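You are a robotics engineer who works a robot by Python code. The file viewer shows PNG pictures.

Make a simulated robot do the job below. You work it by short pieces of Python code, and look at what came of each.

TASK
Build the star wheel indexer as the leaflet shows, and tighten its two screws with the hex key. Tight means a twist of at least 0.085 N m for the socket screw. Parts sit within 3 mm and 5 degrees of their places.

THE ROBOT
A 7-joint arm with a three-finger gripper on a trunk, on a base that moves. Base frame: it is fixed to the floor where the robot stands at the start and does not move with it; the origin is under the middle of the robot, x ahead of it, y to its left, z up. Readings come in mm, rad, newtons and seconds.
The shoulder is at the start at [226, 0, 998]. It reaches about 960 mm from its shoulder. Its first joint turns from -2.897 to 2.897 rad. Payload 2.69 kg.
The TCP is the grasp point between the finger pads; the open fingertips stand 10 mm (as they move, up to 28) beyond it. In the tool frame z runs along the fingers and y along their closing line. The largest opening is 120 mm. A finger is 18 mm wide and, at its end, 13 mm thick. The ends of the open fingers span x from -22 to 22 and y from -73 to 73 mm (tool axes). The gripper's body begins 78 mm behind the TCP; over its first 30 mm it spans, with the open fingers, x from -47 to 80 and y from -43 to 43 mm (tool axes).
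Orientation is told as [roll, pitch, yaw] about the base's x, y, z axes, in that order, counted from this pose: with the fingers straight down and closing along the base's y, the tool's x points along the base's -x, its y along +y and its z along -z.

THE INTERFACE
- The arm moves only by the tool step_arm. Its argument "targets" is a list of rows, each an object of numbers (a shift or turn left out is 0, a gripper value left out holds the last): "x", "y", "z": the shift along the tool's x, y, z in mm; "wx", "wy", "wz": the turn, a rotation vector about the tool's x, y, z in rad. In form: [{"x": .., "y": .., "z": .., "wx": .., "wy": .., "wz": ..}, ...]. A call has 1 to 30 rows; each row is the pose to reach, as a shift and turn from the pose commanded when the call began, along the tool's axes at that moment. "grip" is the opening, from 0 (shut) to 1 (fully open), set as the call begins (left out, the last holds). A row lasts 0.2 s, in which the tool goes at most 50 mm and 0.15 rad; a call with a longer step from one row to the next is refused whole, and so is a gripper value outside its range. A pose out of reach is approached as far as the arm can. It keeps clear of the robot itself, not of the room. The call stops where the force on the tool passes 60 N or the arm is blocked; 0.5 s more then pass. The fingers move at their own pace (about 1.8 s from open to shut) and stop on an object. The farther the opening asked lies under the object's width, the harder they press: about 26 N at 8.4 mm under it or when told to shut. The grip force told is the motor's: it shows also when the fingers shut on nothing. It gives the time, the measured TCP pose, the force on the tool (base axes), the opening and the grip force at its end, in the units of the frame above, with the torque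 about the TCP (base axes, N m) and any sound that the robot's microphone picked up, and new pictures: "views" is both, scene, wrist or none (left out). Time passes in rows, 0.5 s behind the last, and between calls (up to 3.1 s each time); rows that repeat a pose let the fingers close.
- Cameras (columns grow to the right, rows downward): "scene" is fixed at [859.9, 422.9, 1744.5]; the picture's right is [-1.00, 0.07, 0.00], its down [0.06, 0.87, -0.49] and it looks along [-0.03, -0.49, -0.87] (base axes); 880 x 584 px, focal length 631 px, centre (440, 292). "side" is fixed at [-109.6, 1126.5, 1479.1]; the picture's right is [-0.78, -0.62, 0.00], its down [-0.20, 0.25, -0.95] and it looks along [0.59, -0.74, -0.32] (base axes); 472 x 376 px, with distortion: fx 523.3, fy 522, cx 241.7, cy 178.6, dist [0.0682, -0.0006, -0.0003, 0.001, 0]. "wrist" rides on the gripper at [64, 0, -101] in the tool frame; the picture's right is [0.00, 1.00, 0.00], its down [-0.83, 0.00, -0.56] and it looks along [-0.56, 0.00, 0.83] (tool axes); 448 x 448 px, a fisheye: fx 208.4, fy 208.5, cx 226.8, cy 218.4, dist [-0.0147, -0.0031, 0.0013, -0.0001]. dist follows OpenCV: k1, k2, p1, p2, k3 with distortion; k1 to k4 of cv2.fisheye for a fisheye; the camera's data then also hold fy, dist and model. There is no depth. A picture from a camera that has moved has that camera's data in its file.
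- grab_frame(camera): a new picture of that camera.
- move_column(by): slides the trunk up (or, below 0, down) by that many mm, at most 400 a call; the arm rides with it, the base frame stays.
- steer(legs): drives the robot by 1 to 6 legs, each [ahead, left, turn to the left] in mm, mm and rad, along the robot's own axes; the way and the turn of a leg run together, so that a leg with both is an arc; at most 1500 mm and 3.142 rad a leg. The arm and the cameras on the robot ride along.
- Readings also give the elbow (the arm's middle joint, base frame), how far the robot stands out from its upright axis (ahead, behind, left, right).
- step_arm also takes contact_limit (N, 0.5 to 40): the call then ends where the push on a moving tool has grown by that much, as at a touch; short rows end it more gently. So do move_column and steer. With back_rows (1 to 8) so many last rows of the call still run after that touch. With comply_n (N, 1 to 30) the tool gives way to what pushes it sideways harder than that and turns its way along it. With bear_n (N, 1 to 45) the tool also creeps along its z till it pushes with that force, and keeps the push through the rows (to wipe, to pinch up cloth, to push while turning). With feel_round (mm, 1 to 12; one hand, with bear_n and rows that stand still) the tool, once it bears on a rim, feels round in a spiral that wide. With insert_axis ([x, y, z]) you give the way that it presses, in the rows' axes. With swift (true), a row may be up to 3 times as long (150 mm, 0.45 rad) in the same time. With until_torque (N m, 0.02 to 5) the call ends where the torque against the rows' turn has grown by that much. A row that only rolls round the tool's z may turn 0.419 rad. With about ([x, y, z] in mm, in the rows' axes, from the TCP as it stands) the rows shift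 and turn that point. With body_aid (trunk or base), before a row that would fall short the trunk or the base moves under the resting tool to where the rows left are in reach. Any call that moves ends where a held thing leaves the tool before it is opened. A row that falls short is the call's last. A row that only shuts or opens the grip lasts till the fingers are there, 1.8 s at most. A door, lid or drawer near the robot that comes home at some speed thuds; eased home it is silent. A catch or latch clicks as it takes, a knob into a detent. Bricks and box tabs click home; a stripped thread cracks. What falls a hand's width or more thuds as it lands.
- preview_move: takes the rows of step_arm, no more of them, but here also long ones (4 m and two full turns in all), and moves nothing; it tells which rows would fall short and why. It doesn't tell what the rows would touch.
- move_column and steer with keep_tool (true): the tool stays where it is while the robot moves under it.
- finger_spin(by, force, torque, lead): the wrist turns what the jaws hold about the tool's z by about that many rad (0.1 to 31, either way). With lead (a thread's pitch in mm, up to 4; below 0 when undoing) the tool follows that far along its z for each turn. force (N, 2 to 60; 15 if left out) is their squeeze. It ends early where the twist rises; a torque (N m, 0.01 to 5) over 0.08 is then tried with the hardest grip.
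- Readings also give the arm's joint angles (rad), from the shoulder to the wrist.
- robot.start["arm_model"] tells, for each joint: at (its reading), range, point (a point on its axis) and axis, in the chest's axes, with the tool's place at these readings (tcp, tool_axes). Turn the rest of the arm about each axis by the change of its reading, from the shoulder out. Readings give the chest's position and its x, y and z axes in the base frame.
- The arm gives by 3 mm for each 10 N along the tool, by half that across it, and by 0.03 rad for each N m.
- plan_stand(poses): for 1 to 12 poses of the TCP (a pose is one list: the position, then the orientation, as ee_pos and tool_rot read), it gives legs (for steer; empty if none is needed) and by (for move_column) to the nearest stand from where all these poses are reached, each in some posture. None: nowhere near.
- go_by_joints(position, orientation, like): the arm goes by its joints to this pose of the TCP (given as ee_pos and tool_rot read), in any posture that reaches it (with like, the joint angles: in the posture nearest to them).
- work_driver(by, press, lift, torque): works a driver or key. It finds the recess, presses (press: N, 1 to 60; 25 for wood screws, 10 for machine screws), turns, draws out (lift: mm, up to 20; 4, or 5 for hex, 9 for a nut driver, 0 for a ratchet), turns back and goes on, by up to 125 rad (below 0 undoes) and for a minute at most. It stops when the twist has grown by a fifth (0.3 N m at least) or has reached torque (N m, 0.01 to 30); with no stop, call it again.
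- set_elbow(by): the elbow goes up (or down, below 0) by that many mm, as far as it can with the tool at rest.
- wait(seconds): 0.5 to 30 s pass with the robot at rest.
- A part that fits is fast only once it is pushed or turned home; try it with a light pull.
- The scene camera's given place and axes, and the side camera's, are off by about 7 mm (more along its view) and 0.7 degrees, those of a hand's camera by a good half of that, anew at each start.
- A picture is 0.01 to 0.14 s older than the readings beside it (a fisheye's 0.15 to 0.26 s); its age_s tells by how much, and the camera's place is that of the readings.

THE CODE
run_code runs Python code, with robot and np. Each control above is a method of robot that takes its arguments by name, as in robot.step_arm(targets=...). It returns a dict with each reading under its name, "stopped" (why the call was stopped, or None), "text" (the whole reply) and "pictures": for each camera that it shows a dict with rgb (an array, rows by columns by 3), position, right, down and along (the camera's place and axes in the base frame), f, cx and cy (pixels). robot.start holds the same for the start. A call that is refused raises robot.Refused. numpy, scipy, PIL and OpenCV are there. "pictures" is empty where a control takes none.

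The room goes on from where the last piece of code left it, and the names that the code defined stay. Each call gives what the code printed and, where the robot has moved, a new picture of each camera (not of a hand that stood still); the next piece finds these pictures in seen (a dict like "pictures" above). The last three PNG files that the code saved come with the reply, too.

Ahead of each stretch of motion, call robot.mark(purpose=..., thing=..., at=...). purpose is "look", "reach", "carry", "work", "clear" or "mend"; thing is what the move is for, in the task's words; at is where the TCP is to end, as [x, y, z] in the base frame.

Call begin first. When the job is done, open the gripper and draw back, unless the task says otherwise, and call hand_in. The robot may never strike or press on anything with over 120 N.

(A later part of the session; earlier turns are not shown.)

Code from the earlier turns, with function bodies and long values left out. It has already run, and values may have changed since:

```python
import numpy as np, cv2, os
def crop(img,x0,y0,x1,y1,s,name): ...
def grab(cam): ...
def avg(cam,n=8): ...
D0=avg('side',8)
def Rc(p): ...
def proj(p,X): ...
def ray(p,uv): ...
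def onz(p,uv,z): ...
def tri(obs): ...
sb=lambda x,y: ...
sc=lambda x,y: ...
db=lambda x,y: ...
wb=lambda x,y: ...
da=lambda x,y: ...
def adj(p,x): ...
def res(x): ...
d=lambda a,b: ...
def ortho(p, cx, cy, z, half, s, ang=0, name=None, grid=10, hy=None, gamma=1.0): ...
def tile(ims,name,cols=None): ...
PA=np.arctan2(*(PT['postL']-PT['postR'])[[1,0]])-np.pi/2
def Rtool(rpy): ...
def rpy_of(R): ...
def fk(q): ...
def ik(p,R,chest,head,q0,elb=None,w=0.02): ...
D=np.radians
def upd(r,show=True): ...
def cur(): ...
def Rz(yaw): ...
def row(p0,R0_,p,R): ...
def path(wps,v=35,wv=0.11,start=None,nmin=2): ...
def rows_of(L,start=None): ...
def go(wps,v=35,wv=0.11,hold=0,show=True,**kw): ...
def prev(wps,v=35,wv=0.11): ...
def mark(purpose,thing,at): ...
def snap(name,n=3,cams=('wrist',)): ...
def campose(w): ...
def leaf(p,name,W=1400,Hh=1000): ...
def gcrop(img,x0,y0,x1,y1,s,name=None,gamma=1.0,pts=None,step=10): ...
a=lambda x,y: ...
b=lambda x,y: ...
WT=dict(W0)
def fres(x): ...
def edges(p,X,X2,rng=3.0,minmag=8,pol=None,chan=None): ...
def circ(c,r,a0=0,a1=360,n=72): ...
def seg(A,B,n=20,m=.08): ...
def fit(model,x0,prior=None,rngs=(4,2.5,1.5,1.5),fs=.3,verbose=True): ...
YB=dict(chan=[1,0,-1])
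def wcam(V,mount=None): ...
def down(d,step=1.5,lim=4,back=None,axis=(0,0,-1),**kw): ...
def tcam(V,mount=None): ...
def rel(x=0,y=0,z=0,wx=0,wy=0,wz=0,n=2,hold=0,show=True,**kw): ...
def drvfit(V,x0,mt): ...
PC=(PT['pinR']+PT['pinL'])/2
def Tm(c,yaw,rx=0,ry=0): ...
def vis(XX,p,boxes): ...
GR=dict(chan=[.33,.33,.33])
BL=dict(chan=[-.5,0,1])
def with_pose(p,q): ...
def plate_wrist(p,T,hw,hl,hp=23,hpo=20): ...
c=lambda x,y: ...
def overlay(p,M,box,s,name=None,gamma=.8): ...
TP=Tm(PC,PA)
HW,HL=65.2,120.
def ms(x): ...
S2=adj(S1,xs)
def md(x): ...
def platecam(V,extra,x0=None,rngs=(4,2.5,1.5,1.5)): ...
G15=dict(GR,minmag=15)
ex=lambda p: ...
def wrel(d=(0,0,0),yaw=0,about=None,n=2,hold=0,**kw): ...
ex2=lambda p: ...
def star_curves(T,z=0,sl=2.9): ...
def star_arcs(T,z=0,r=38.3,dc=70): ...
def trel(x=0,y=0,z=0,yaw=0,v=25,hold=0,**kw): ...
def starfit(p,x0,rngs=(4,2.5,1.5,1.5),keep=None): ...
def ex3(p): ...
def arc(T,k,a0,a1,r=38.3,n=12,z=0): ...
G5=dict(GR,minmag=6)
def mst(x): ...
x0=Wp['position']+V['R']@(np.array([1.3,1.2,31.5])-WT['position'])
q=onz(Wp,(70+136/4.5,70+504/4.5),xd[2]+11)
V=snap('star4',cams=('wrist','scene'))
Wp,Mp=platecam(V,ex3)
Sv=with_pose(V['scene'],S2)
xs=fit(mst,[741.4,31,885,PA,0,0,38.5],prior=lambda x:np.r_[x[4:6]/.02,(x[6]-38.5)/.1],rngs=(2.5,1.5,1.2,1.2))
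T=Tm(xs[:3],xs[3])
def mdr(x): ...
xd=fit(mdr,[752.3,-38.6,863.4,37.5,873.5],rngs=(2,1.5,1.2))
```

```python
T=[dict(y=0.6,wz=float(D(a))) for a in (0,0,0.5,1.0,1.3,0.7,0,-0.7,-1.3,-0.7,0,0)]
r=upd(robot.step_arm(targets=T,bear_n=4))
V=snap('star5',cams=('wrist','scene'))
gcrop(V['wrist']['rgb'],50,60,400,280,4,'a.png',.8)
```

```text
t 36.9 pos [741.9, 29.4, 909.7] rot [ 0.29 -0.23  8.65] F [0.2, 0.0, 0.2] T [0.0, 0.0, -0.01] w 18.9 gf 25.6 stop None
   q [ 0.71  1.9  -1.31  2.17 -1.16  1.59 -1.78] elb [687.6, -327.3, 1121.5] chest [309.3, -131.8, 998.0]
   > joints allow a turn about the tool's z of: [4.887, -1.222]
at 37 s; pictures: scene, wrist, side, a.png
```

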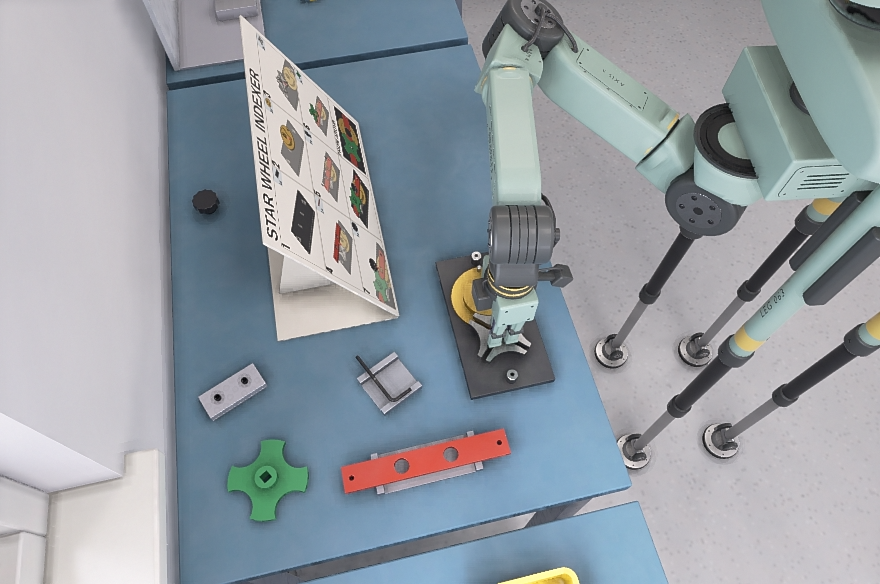

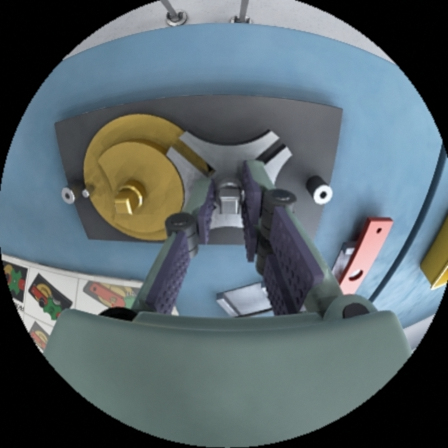

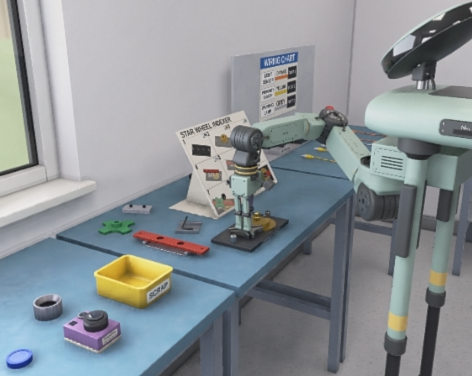

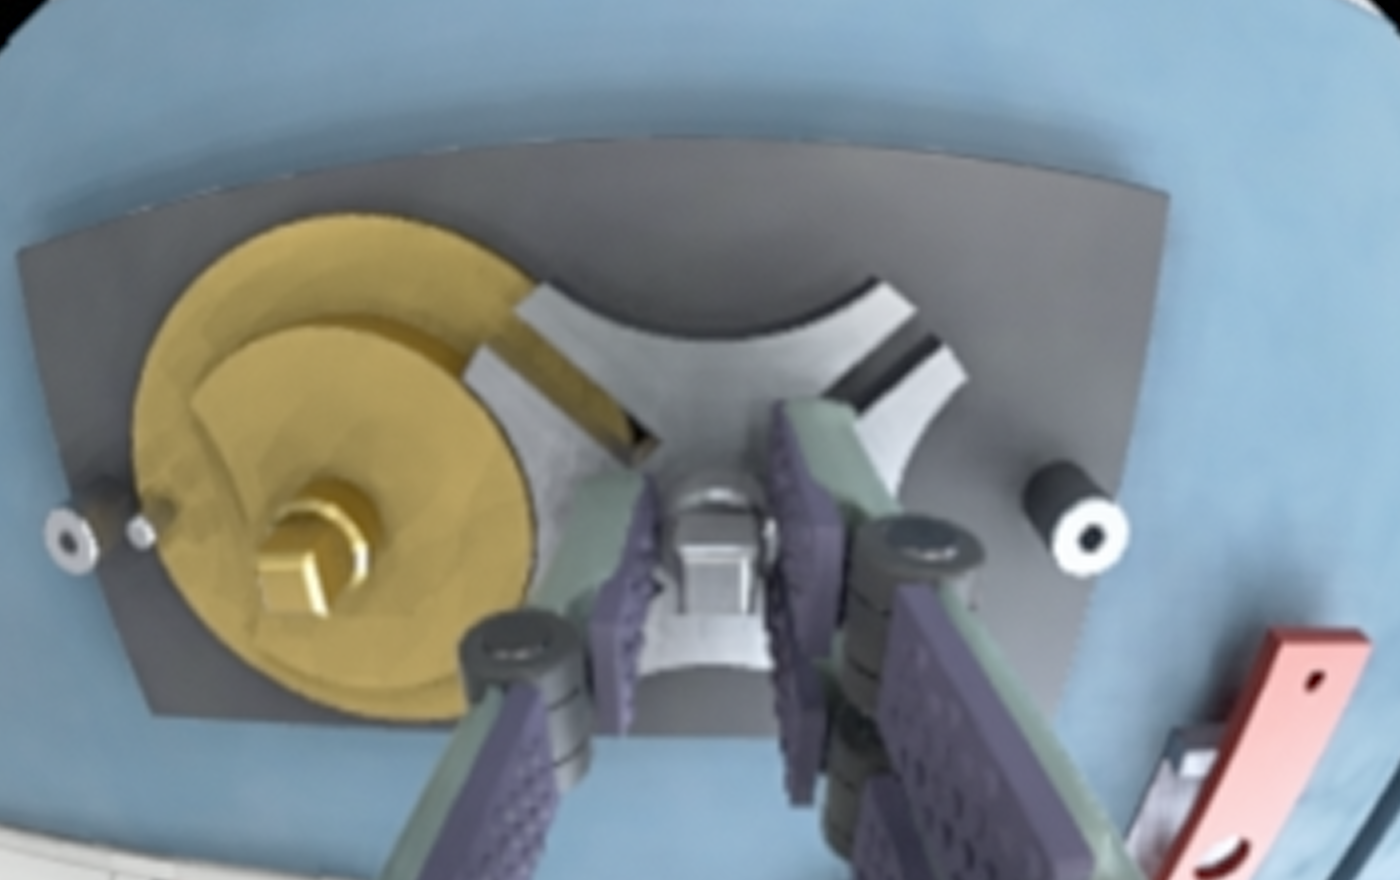

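```python
Wp,Mp=platecam(V,ex3); Sv=with_pose(V['scene'],S2)
xs=fit(mst,[741.4,31,876,PA,0,0,38.5],prior=lambda x:np.r_[x[4:6]/.02,(x[6]-38.5)/.1],rngs=(2.5,1.5,1.2,1.2)); print(xs,np.degrees(xs[3:6]))
xd=fit(mdr,[752.3,-38.6,864,38,875],rngs=(2,1.5,1.2)); print(xd)
RD=dict(chan=[1,-1,0])
def bridge_curves(T,hl,hw,rb,rs,z=0):
    return dict(L=T(seg([-hl,hw,z],[hl,hw,z],30,.03)),R=T(seg([-hl,-hw,z],[hl,-hw,z],30,.03)),F=T(seg([hl,-hw,z],[hl,hw,z],8,.15)),N=T(seg([-hl,-hw,z],[-hl,hw,z],8,.15)),
      b1=T(circ([35,0,z],rb,n=24)),b2=T(circ([-35,0,z],rb,n=24)),s1=T(circ([105,0,z],rs,n=12)),s2=T(circ([-105,0,z],rs,n=12)))
def mb(x):
    B=bridge_curves(Tm([x[0],x[1],866],x[2]),*x[3:]); return [(S2,XX,dict(chan=[1,0,0])) for XX in B.values()]
xb=fit(mb,[864,212.5,D(9.3),117,17.5,10.5,3],rngs=(2.5,1.5,1.2)); print(xb,np.degrees(xb[2]))
overlay(S2,mb(xb),(330,415,520,505),7,'a.png')
```

```text
n 113 rms px 0.1770010851162675
cam corr [ 1.03  1.59 -4.92] [-0.56 -0.17  0.28]
n 84 rms px 0.10960279776753293
[741.15  30.81 875.23   0.16  -0.02   0.01  38.39] [ 8.97 -1.26  0.64]
n 105 rms px 0.14972945754125824
[752.37 -38.59 864.39  38.14 875.41]
n 148 rms px 0.1565361669931425
[863.89 212.29   0.16 117.09  17.85  10.56   3.22] 9.247243569798098
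at 37 s; pictures: a.png
```

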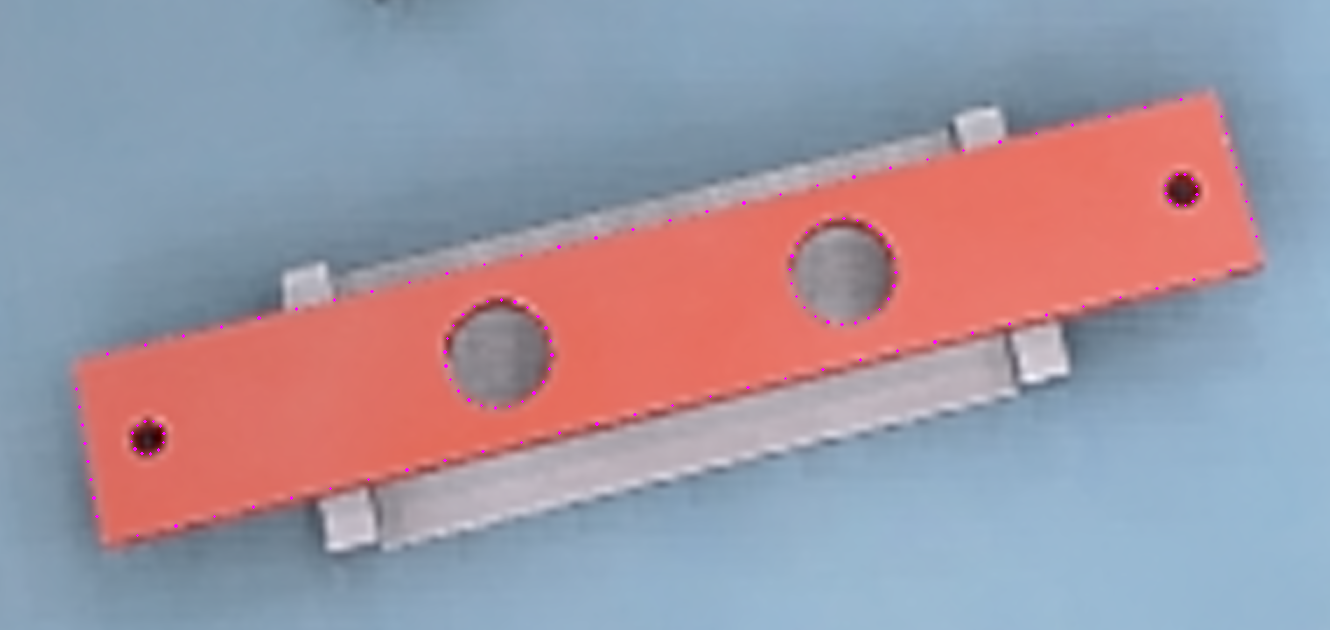

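```python
def release_go(wps,grip,wait_rows=2,hold=3,**kw):
    p,R=cur(); L=[(p,R)]*wait_rows+path(wps,**kw); L+= [L[-1]]*hold; st=(p,R)
    while L:
        part,L=L[:30],L[30:]; r=upd(robot.step_arm(targets=rows_of(part,st),grip=float(grip))); st=part[-1]
        if r['stopped']: break
    return r
mark('clear','star wheel',[743,32,950])
r=rel(n=1,grip=30/120)
mark('reach','red bridge',[864,212,889])
r=go([([743,32,950],Rz(8.7)),([850,195,950],Rz(9.2)),([864,212,922],Rz(9.25))],hold=3,grip=52/120)
V=snap('br1',cams=('wrist','scene'))
BP=[117.1,17.85,10.56,3.2]
def brm(p,x,keys):
    B=bridge_curves(Tm(x[:3],x[3],*x[4:6]),*BP); return [(p,B[k],dict(chan=[1,0,0]) if k[0] in 'bs' else RD) for k in keys]
p=tcam(V); x=fit(lambda x:brm(p,x,['L','R','F','b1','b2','s1']),[0,0,57,0,0,0],prior=lambda x:x[4:]/.01,rngs=(6,3,2,1.5)); print(x,np.degrees(x[3:]),V['p']+V['R']@x[:3])
overlay(p,brm(p,x,['L','R','F','b1','b2','s1']),(130,10,330,300),4,'a.png')
gcrop(D0['rgb'],125,220,220,265,14,'b.png')
```

```text
t 37.5 pos [741.7, 29.6, 909.7] rot [ 0.29 -0.23  8.65] F [-0.8, 0.6, 2.8] T [-0.06, 0.03, 0.03] w 29.6 gf 0.0 stop None
   q [ 0.71  1.9  -1.31  2.17 -1.16  1.59 -1.78] elb [687.6, -327.3, 1121.5] chest [309.2, -131.8, 998.1]
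   > mean force: [0.05, 0.33, 1.92]
   > joints allow a turn about the tool's z of: [4.887, -1.222]
t 40.1 pos [864.7, 213.8, 918.3] rot [-0.06  0.23  9.11] F [0.1, -0.2, 0.2] T [-0.02, -0.02, -0.04] w 51.8 gf 0.1 stop None
   q [ 0.09  1.9  -1.53  1.41 -1.25  1.66 -1.96] elb [750.9, -125.8, 1113.7] chest [309.4, -131.7, 998.0]
   > mean force: [-0.19, 0.56, -0.2]
   > joints allow a turn about the tool's z of: [5.061, -1.047]
n 128 rms px 0.17747985226660976
[ 1.65 -0.73 50.81 -0.    0.   -0.01] [-0.25  0.17 -0.32] [862.99 212.74 867.5 ]
at 40 s; pictures: scene, wrist, side, a.png, b.png
```

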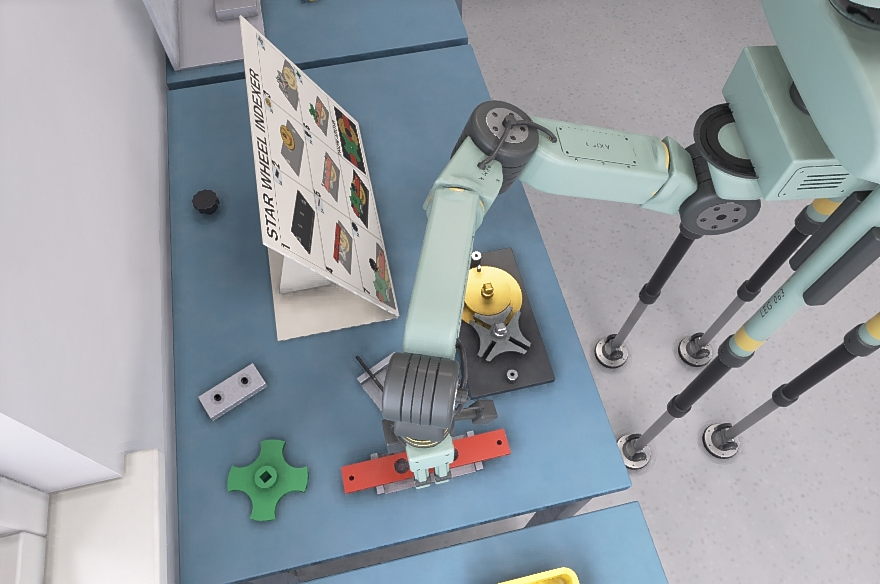

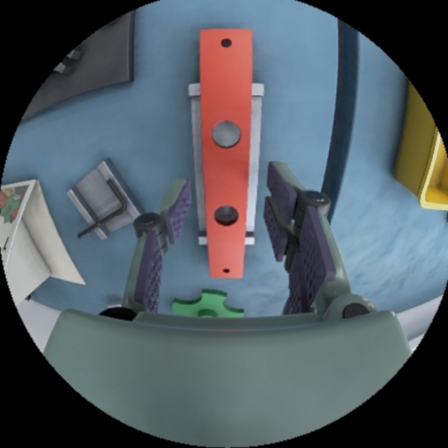

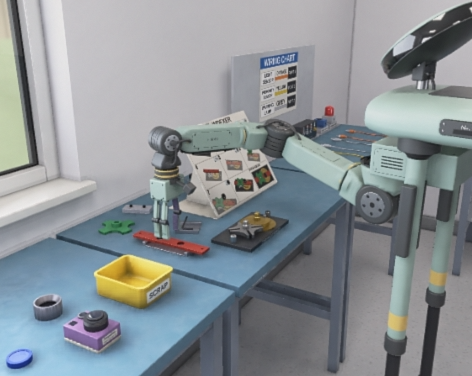

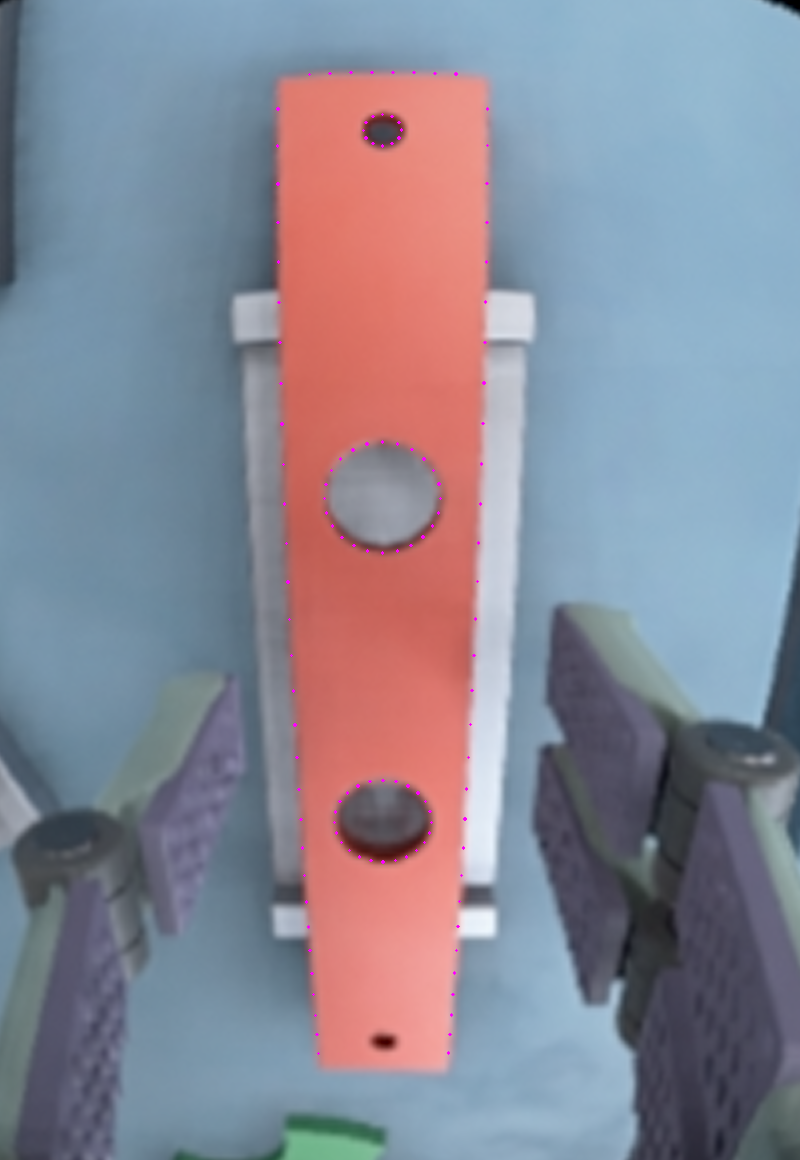

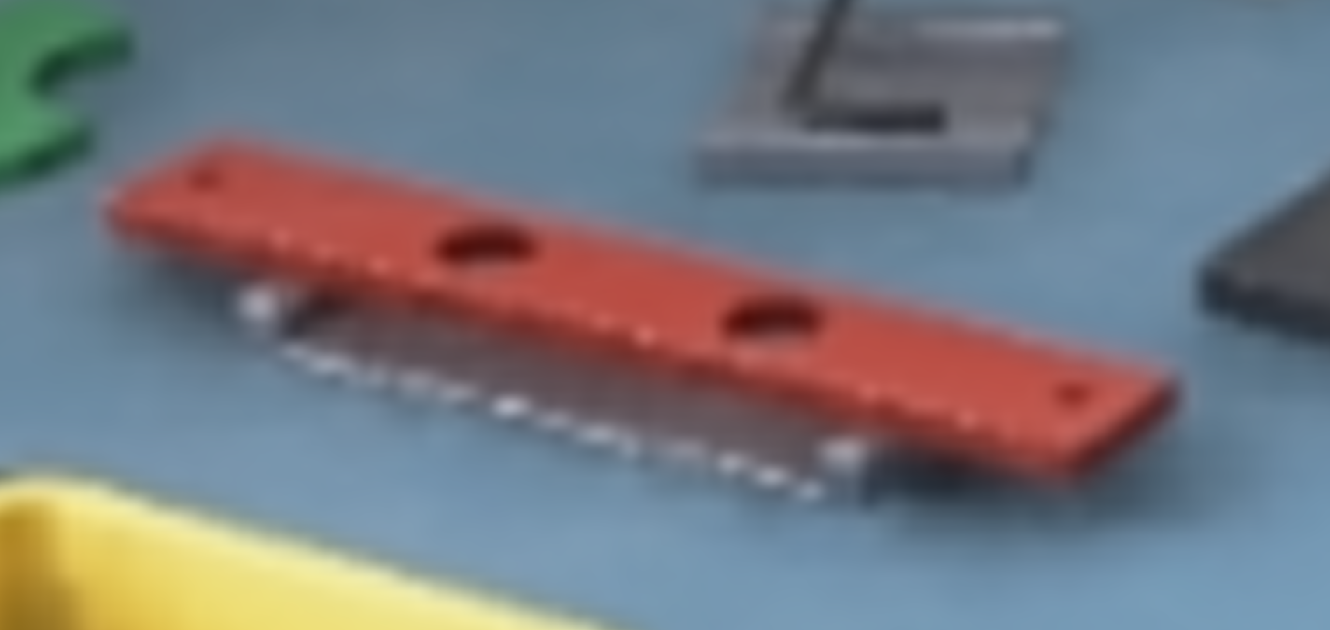

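```python
r=trel(0.4,-1.4,27.5,yaw=0.2,v=15)
r=rel(n=1,hold=3,grip=0.0)
V=snap('br2'); p=tcam(V); xb=fit(lambda x:brm(p,x,['L','R','F','b1','s1']),[1.2,.7,23.4,0,0,0],prior=lambda x:x[4:]/.01,rngs=(4,3,2,1.5)); print(xb,np.degrees(xb[3:]))
assert abs(r['width']-35)<2.5 and 20<xb[2]<26.5
mark('carry','red bridge',[746.7,-3.5,911])
r=go([([864,211,935],Rz(9)),([800,105,965],Rz(-40)),([749,0,955],Rz(-80)),([746.7,-3.5,936],Rz(-81.3))],v=30,wv=.11,hold=3)
V=snap('br3',n=4,cams=('wrist','scene','side'))
p=tcam(V); x=fit(lambda x:brm(p,x,['L','R','F','b1','s1']),xb,prior=lambda x:x[4:]/.01,rngs=(4,3,2,1.5)); print(x,np.degrees(x[3:]))
overlay(p,brm(p,x,['L','R','F','b1','b2','s1']),(110,0,350,310),4,'a.png'); gcrop(V['scene']['rgb'],420,220,570,410,5,'b.png',.8); gcrop(V['side']['rgb'],200,170,300,260,10,'c.png',.8)
```

```text
t 41.3 pos [864.7, 210.8, 890.8] rot [0.   0.06 9.68] F [-0.3, 1.0, 0.1] T [0.0, 0.03, -0.01] w 51.8 gf 0.1 stop None
   q [ 0.1   1.86 -1.56  1.45 -1.28  1.62 -1.95] elb [755.8, -132.9, 1102.7] chest [309.4, -131.7, 998.0]
   > joints allow a turn about the tool's z of: [5.061, -1.047]
t 42.9 pos [864.7, 210.9, 890.9] rot [0.   0.06 9.68] F [0.2, 0.7, 0.0] T [-0.01, -0.03, -0.02] w 35.8 gf 26.0 stop None
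   q [ 0.1   1.86 -1.56  1.45 -1.28  1.62 -1.95] elb [755.8, -132.9, 1102.7] chest [309.3, -131.8, 998.0]
   > mean force: [-0.1, -0.03, 0.06]
   > joints allow a turn about the tool's z of: [5.061, -1.047]
n 104 rms px 0.199908395599337
[ 1.53  0.84 22.26 -0.    0.   -0.01] [-0.22  0.12 -0.58]
t 47.4 pos [747.2, -2.2, 936.5] rot [  0.06  -0.23 -81.65] F [0.0, 0.7, -1.7] T [0.04, 0.0, -0.01] w 35.8 gf 25.6 stop None
   q [ 0.82  1.96 -1.25  2.16 -1.08  1.61 -0.31] elb [659.5, -350.6, 1143.9] chest [308.7, -130.9, 997.1]
   > mean force: [-0.47, 0.29, -1.54]
   > joints allow a turn about the tool's z of: [3.316, -2.793]
n 104 rms px 0.21468620622493098
[ 1.65  0.78 22.58 -0.   -0.   -0.01] [-0.19 -0.11 -0.51]
at 47 s; pictures: scene, wrist, side, a.png, b.png, c.png
```

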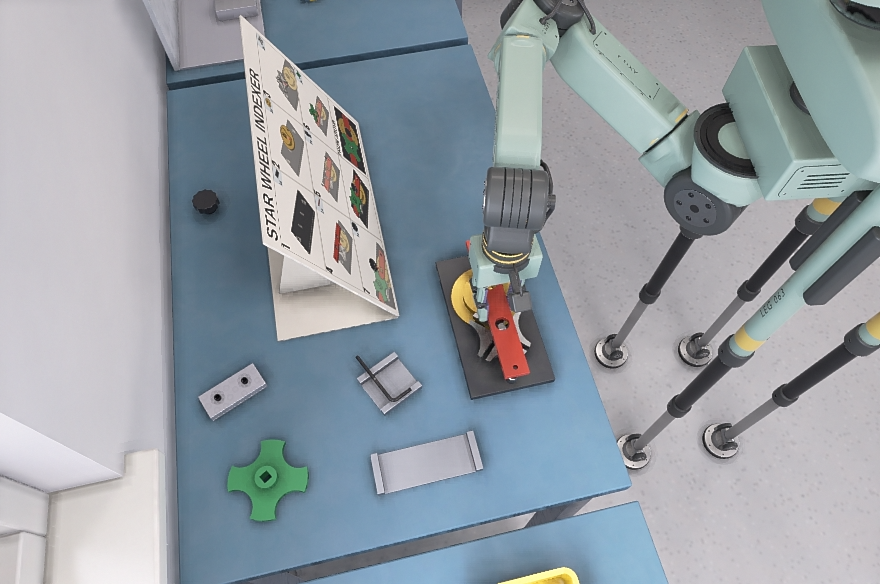

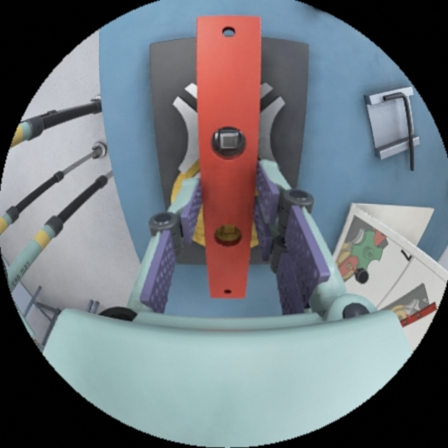

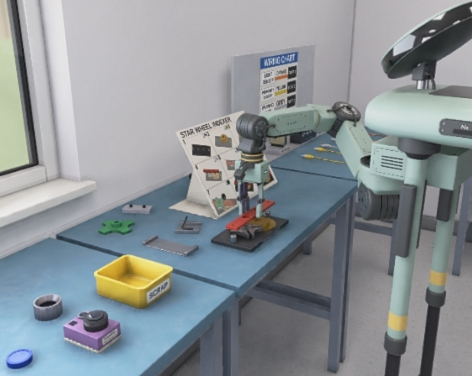

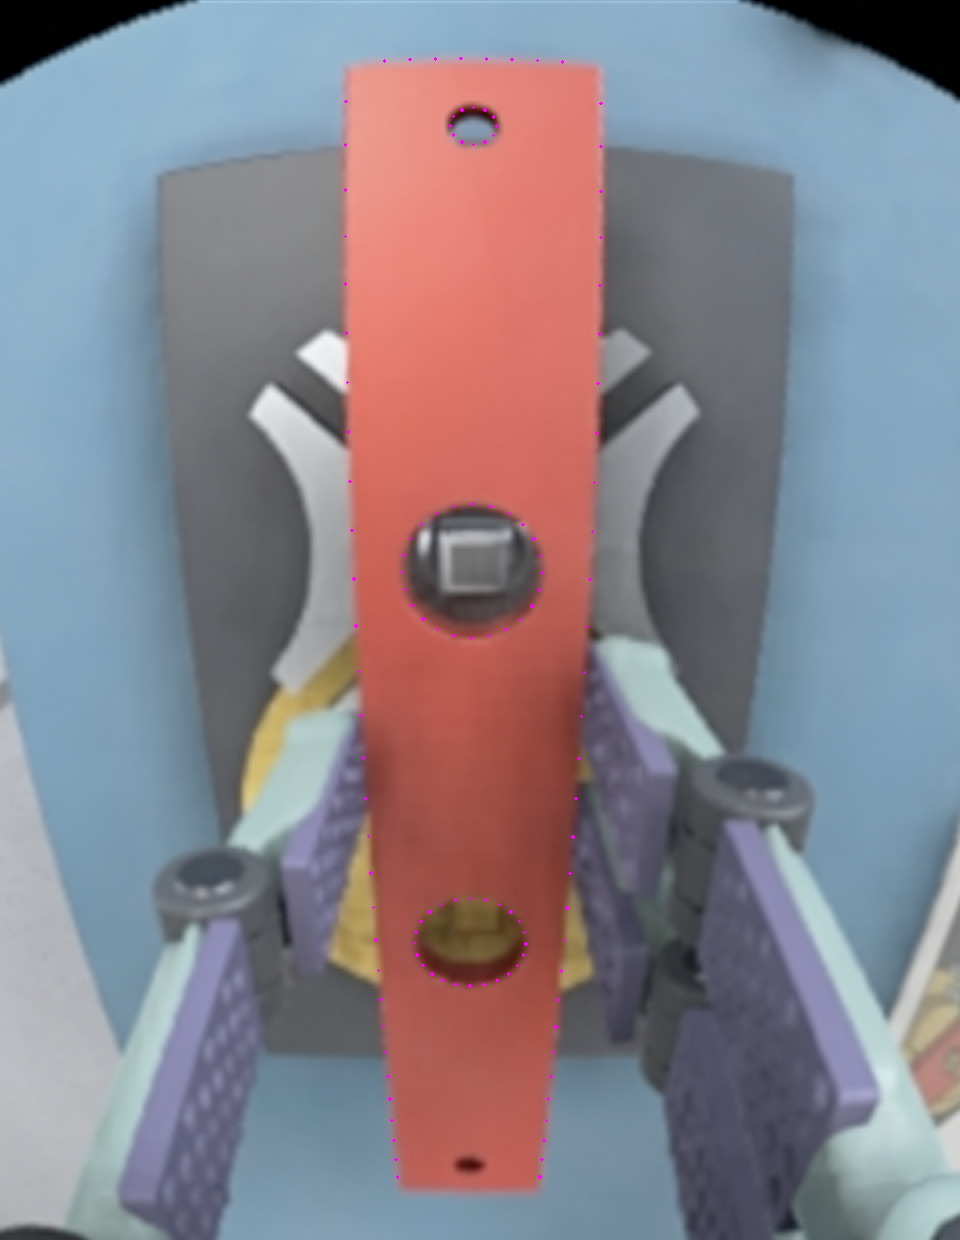

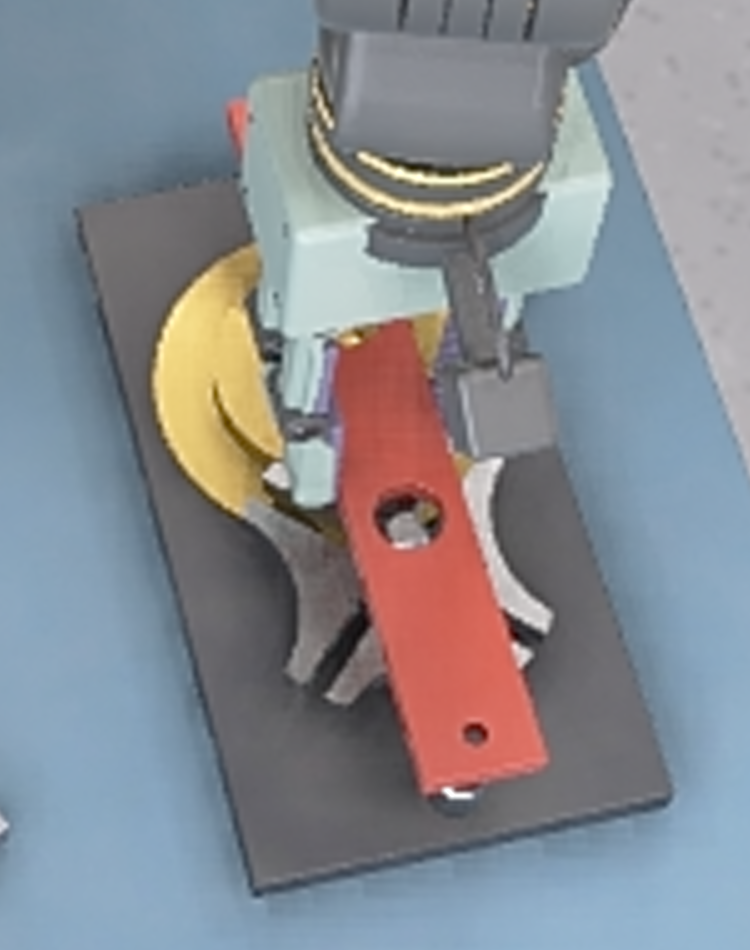

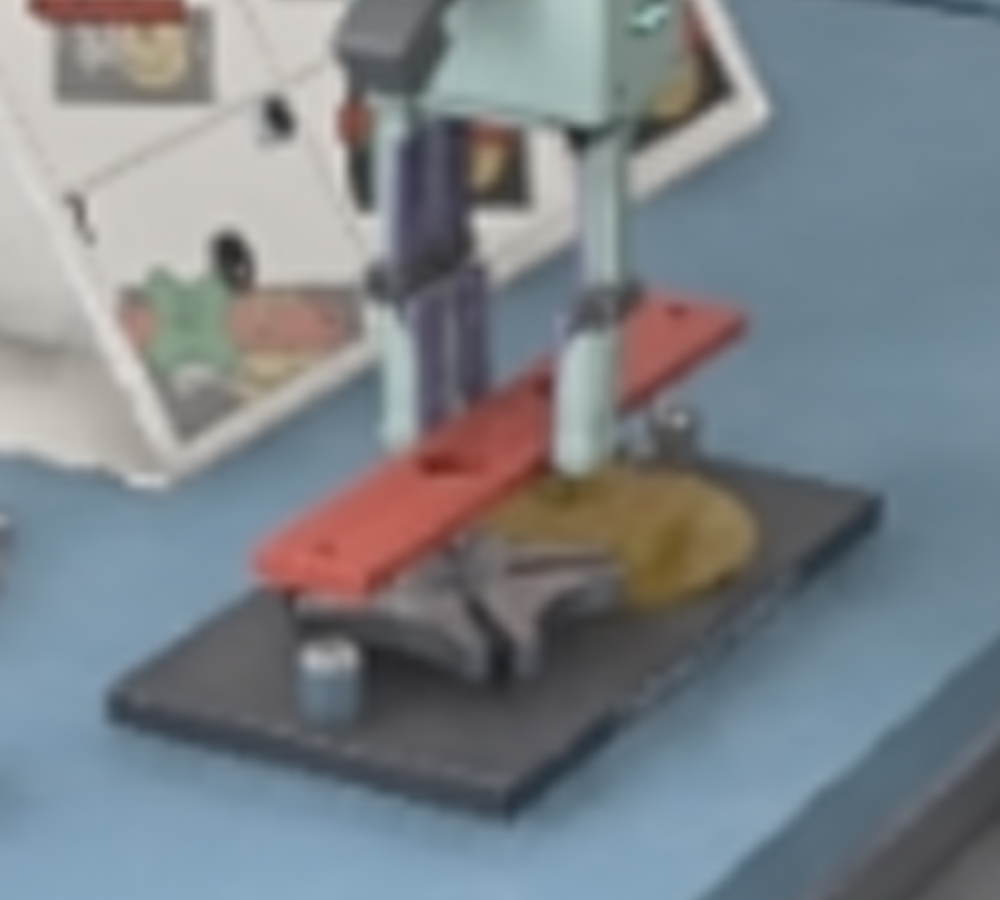

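```python
TS=Tm([741.2,30.8,875.3],D(8.97))
def ex4(p):
    return [(p,TP(seg([-HW,-60,0],[-HW,HL,0],30,.03)),BL),(p,TP(seg([HW,0,0],[HW,HL,0],25,.03)),BL),(p,TP(seg([-HW,HL,0],[-30,HL,0],10)),BL),(p,TP(seg([30,HL,0],[HW,HL,0],10)),BL),(p,TP(seg([-HW,-HL,0],[-35,-HL,0],8)),BL),(p,TP(seg([35,-HL,0],[55,-HL,0],6)),BL),
      (p,arc(TS,0,-30,20,38.5),G5),(p,arc(TS,2,-35,35,38.5),G5)]
Wp,Mp=platecam(V,ex4,x0=np.array([0,0,-3,0,0,0.])); Sv=with_pose(V['scene'],S2)
def mbb(x):
    B=bridge_curves(Tm(x[:3],x[3],x[4],x[5]),x[6],17.9,x[7],x[8]); T=Tm(x[:3],x[3],x[4],x[5])
    return [(Wp,B[k],dict(chan=[1,0,0]) if k[0] in 'bs' else RD) for k in('L','R','F','N','b1','s1','s2')]+[(Wp,T(circ([-35,0,0],x[7],-100,100,14)),RD)]+[(Sv,B[k],dict(chan=[1,0,0])) for k in('b1','s1')]+[(Sv,T(seg([30,s*17.9,0],[115,s*17.9,0],15)),RD) for s in(1,)]
x0=Wp['position']+V['R']@(np.array([1.65,.78,22.6])-WT['position']); print(x0)
xb=fit(mbb,np.r_[x0,PA+np.pi/2,0,0,117,10.6,3.3],rngs=(2.5,1.5,1.2,1.2)); print(xb,np.degrees(xb[3:6]),fit.sd)
T=Tm(xb[:3],*xb[3:6]); print(T([35,0,0]),T([-35,0,0]),'plate',PC,np.degrees(PA)+90,'sq',onz(Wp,(110+474/4,562/4),897.5))
overlay(V['wrist'],mbb(xb)+Mp,(110,0,350,310),4,'a.png'); overlay(Sv,mbb(xb),(460,290,550,390),9,'b.png')
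```

```text
n 109 rms px 0.14278938244163097
cam corr [-0.61 -3.01 -2.94] [ 0.43  0.63 -0.12]
[747.16  -3.55 910.95]
n 186 rms px 0.17340333913017617
[745.6   -2.55 910.36   1.72  -0.01   0.   116.78  10.45   3.49] [98.47 -0.36  0.08] [0.03 0.05 0.1  0.   0.01 0.   0.11 0.04 0.06]
[740.44  32.07 910.31] [750.75 -37.16 910.41] plate [746.66  -3.5  858.  ] 98.72119097437192 sq [741.    30.89 897.5 ]
at 47 s; pictures: a.png, b.png
```

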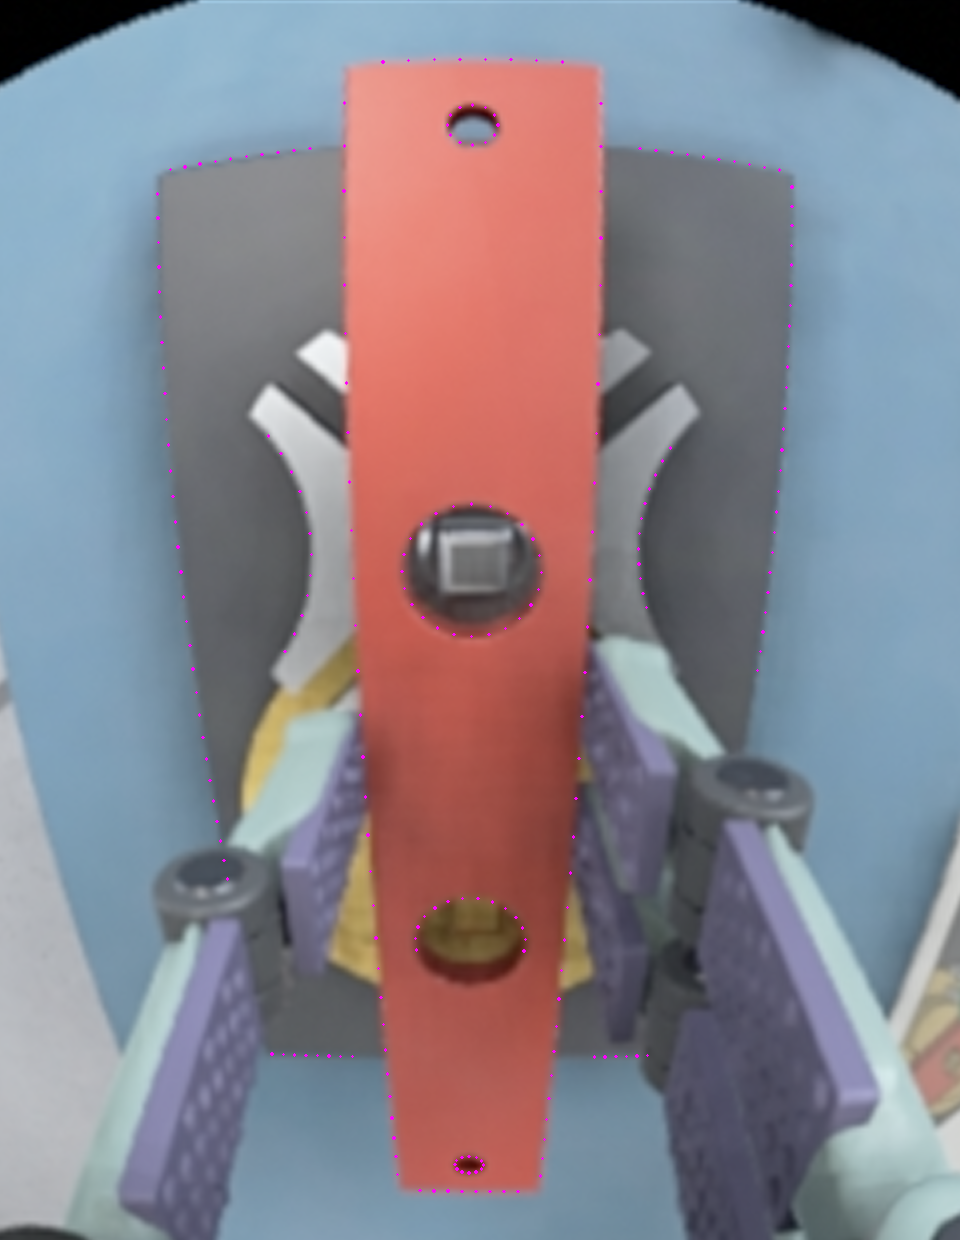

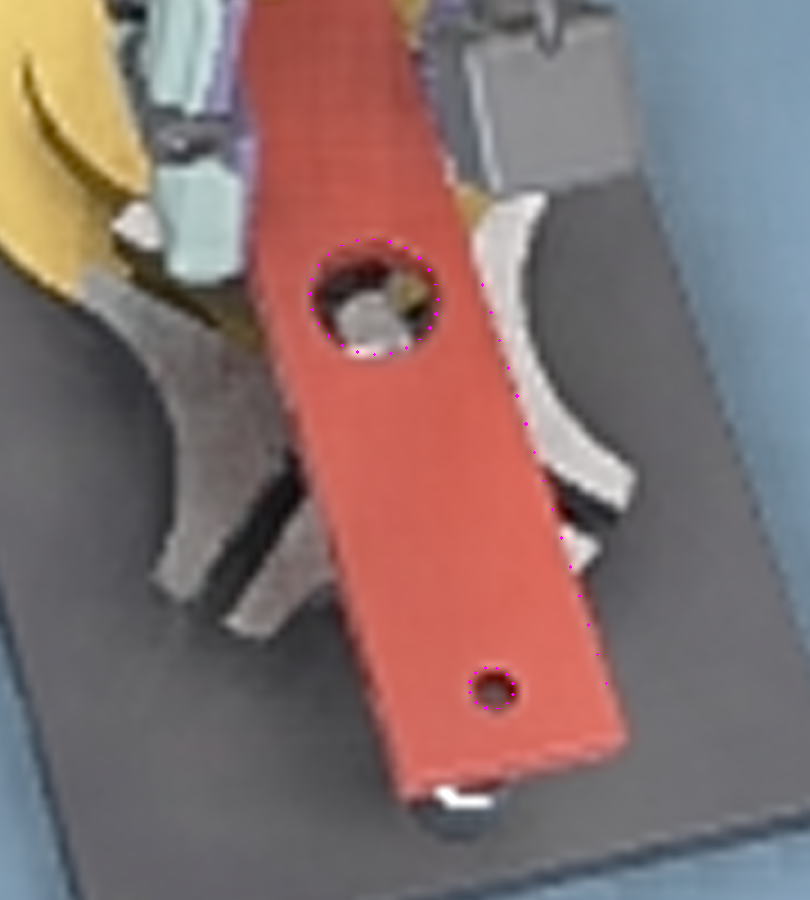

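```python
r=wrel((1.1,-1.2,-12),0.3,n=3)
r=down(19,1.3,4)
V=snap('br4',cams=('wrist','scene'))
Wp,Mp=platecam(V,ex4,x0=np.array([0,-1,-3,0,0,0.])); Sv=with_pose(V['scene'],S2)
x0=Wp['position']+V['R']@(np.array([1.65,.78,22.6])-WT['position']); print(x0)
xb=fit(mbb,np.r_[x0,PA+np.pi/2,0,0,116.8,10.5,3.5],prior=lambda x:(x[6:]-[116.8,10.45,3.5])/.1,rngs=(2.5,1.5,1.2,1.2)); print(xb,np.degrees(xb[3:6]))
overlay(V['wrist'],mbb(xb)+Mp,(110,0,350,310),4,'a.png')
```

```text
t 48.3 pos [745.8, -2.8, 923.1] rot [  0.    -0.11 -81.02] F [0.1, -0.3, -2.7] T [-0.02, 0.04, 0.01] w 35.8 gf 26.0 stop None
   q [ 0.82  1.94 -1.27  2.18 -1.1   1.59 -0.31] elb [657.7, -349.1, 1135.7] chest [308.8, -131.0, 997.0]
   > joints allow a turn about the tool's z of: [3.316, -2.793]
t 50.1 pos [746.5, -4.4, 920.1] rot [  0.11  -0.11 -81.02] F [-0.5, -0.8, -2.4] T [0.02, -0.01, -0.01] w 35.8 gf 25.7 stop stopped in row 7: the force on the tool changed by as much as was asked; the commanded pose now lies on the row's line, as far along as the tool got
   q [ 0.82  1.94 -1.28  2.19 -1.11  1.58 -0.31] elb [656.1, -354.6, 1134.2] chest [308.6, -130.9, 997.0]
   > joints allow a turn about the tool's z of: [3.316, -2.793]
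   > stopped in row 7: the force on the tool changed by as much as was asked; the commanded pose now lies on the row's line, as far along as the tool got
n 109 rms px 0.14538655319638363
cam corr [ 0.12 -1.86 -2.79] [ 0.25  0.6  -0.19]
[747.19  -4.55 894.71]
n 189 rms px 0.14657143322903216
[745.65  -4.   894.38   1.73  -0.     0.   116.73  10.53   3.49] [99.02 -0.19  0.13]
at 50 s; pictures: scene, wrist, side, a.png
```

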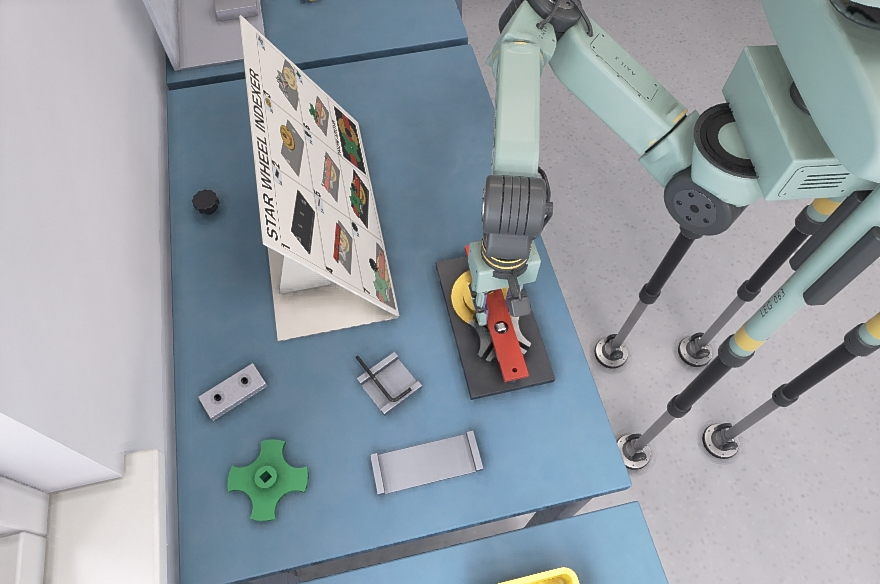

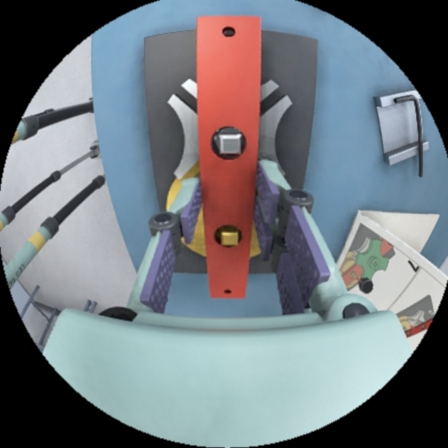

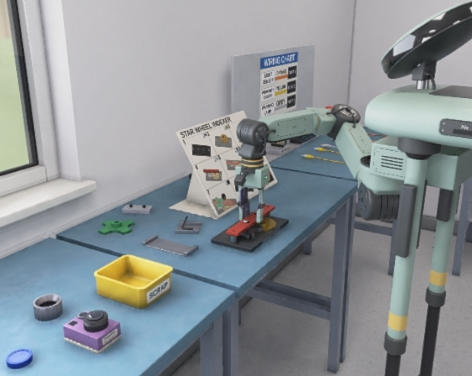

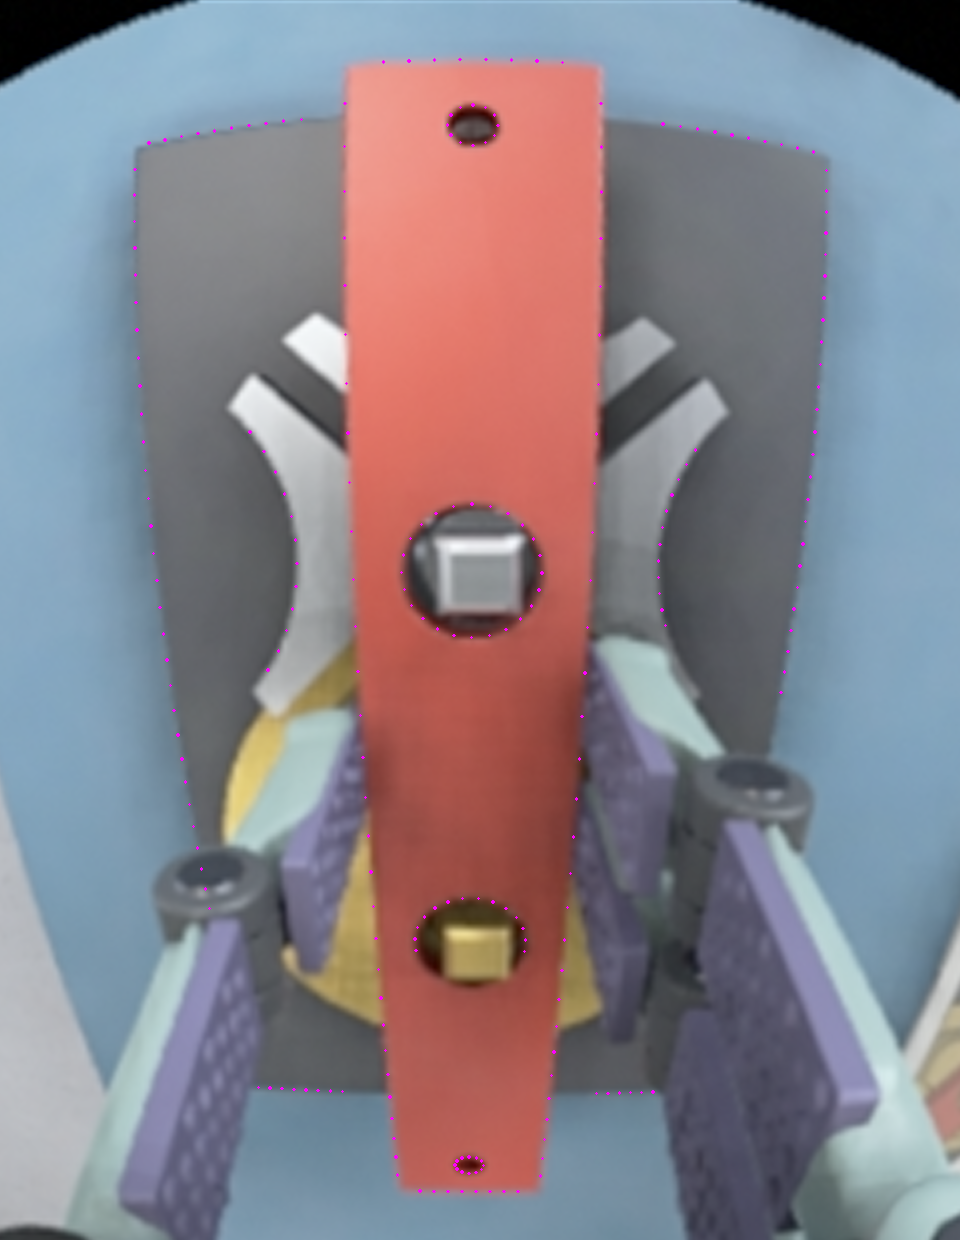

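```python
p,R=cur(); d=R.T@np.array([1.2,0.1,0])
T=[dict(x=float(d[0]*s),y=float(d[1]*s),wz=float(D(.25)*s)) for s in (.5,1,1,1,1,1,1,1,1,1)]
r=upd(robot.step_arm(targets=T,bear_n=4))
V=snap('br5',cams=('wrist','scene'))
def brcheck(V):
    global Wp,Mp,Sv,xb
    Wp,Mp=platecam(V,ex4,x0=np.array([0,-1,-3,0,0,0.])); Sv=with_pose(V['scene'],S2)
    x0=Wp['position']+V['R']@(np.array([1.65,.78,22.6])-WT['position'])
    xb=fit(mbb,np.r_[x0,PA+np.pi/2,0,0,116.8,10.5,3.5],prior=lambda x:(x[6:]-[116.8,10.45,3.5])/.1,rngs=(2.5,1.5,1.2,1.2)); print(xb,np.degrees(xb[3:6]))
    overlay(V['wrist'],mbb(xb)+Mp,(110,0,350,310),4,'a.png')
brcheck(V); gcrop(avg('side',6)['rgb'],200,190,300,260,12,'b.png',.8)
```

```text
t 52.5 pos [746.8, -3.3, 912.3] rot [  0.11   0.06 -81.42] F [1.4, -0.6, 1.7] T [0.27, 0.05, -0.04] w 35.8 gf 26.2 stop None
   q [ 0.82  1.93 -1.3   2.2  -1.13  1.57 -0.3 ] elb [660.5, -354.9, 1131.8] chest [308.6, -131.0, 997.1]
   > mean force: [0.97, 0.02, -0.75]
   > joints allow a turn about the tool's z of: [3.316, -2.793]
n 110 rms px 0.14919148093660675
cam corr [ 0.38 -2.73 -2.79] [ 0.34  0.5  -0.07]
n 177 rms px 0.18694378126435088
[746.53  -3.48 886.52   1.72  -0.01  -0.   116.79  10.7    3.47] [98.73 -0.34 -0.18]
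at 53 s; pictures: scene, wrist, side, a.png, b.png
```

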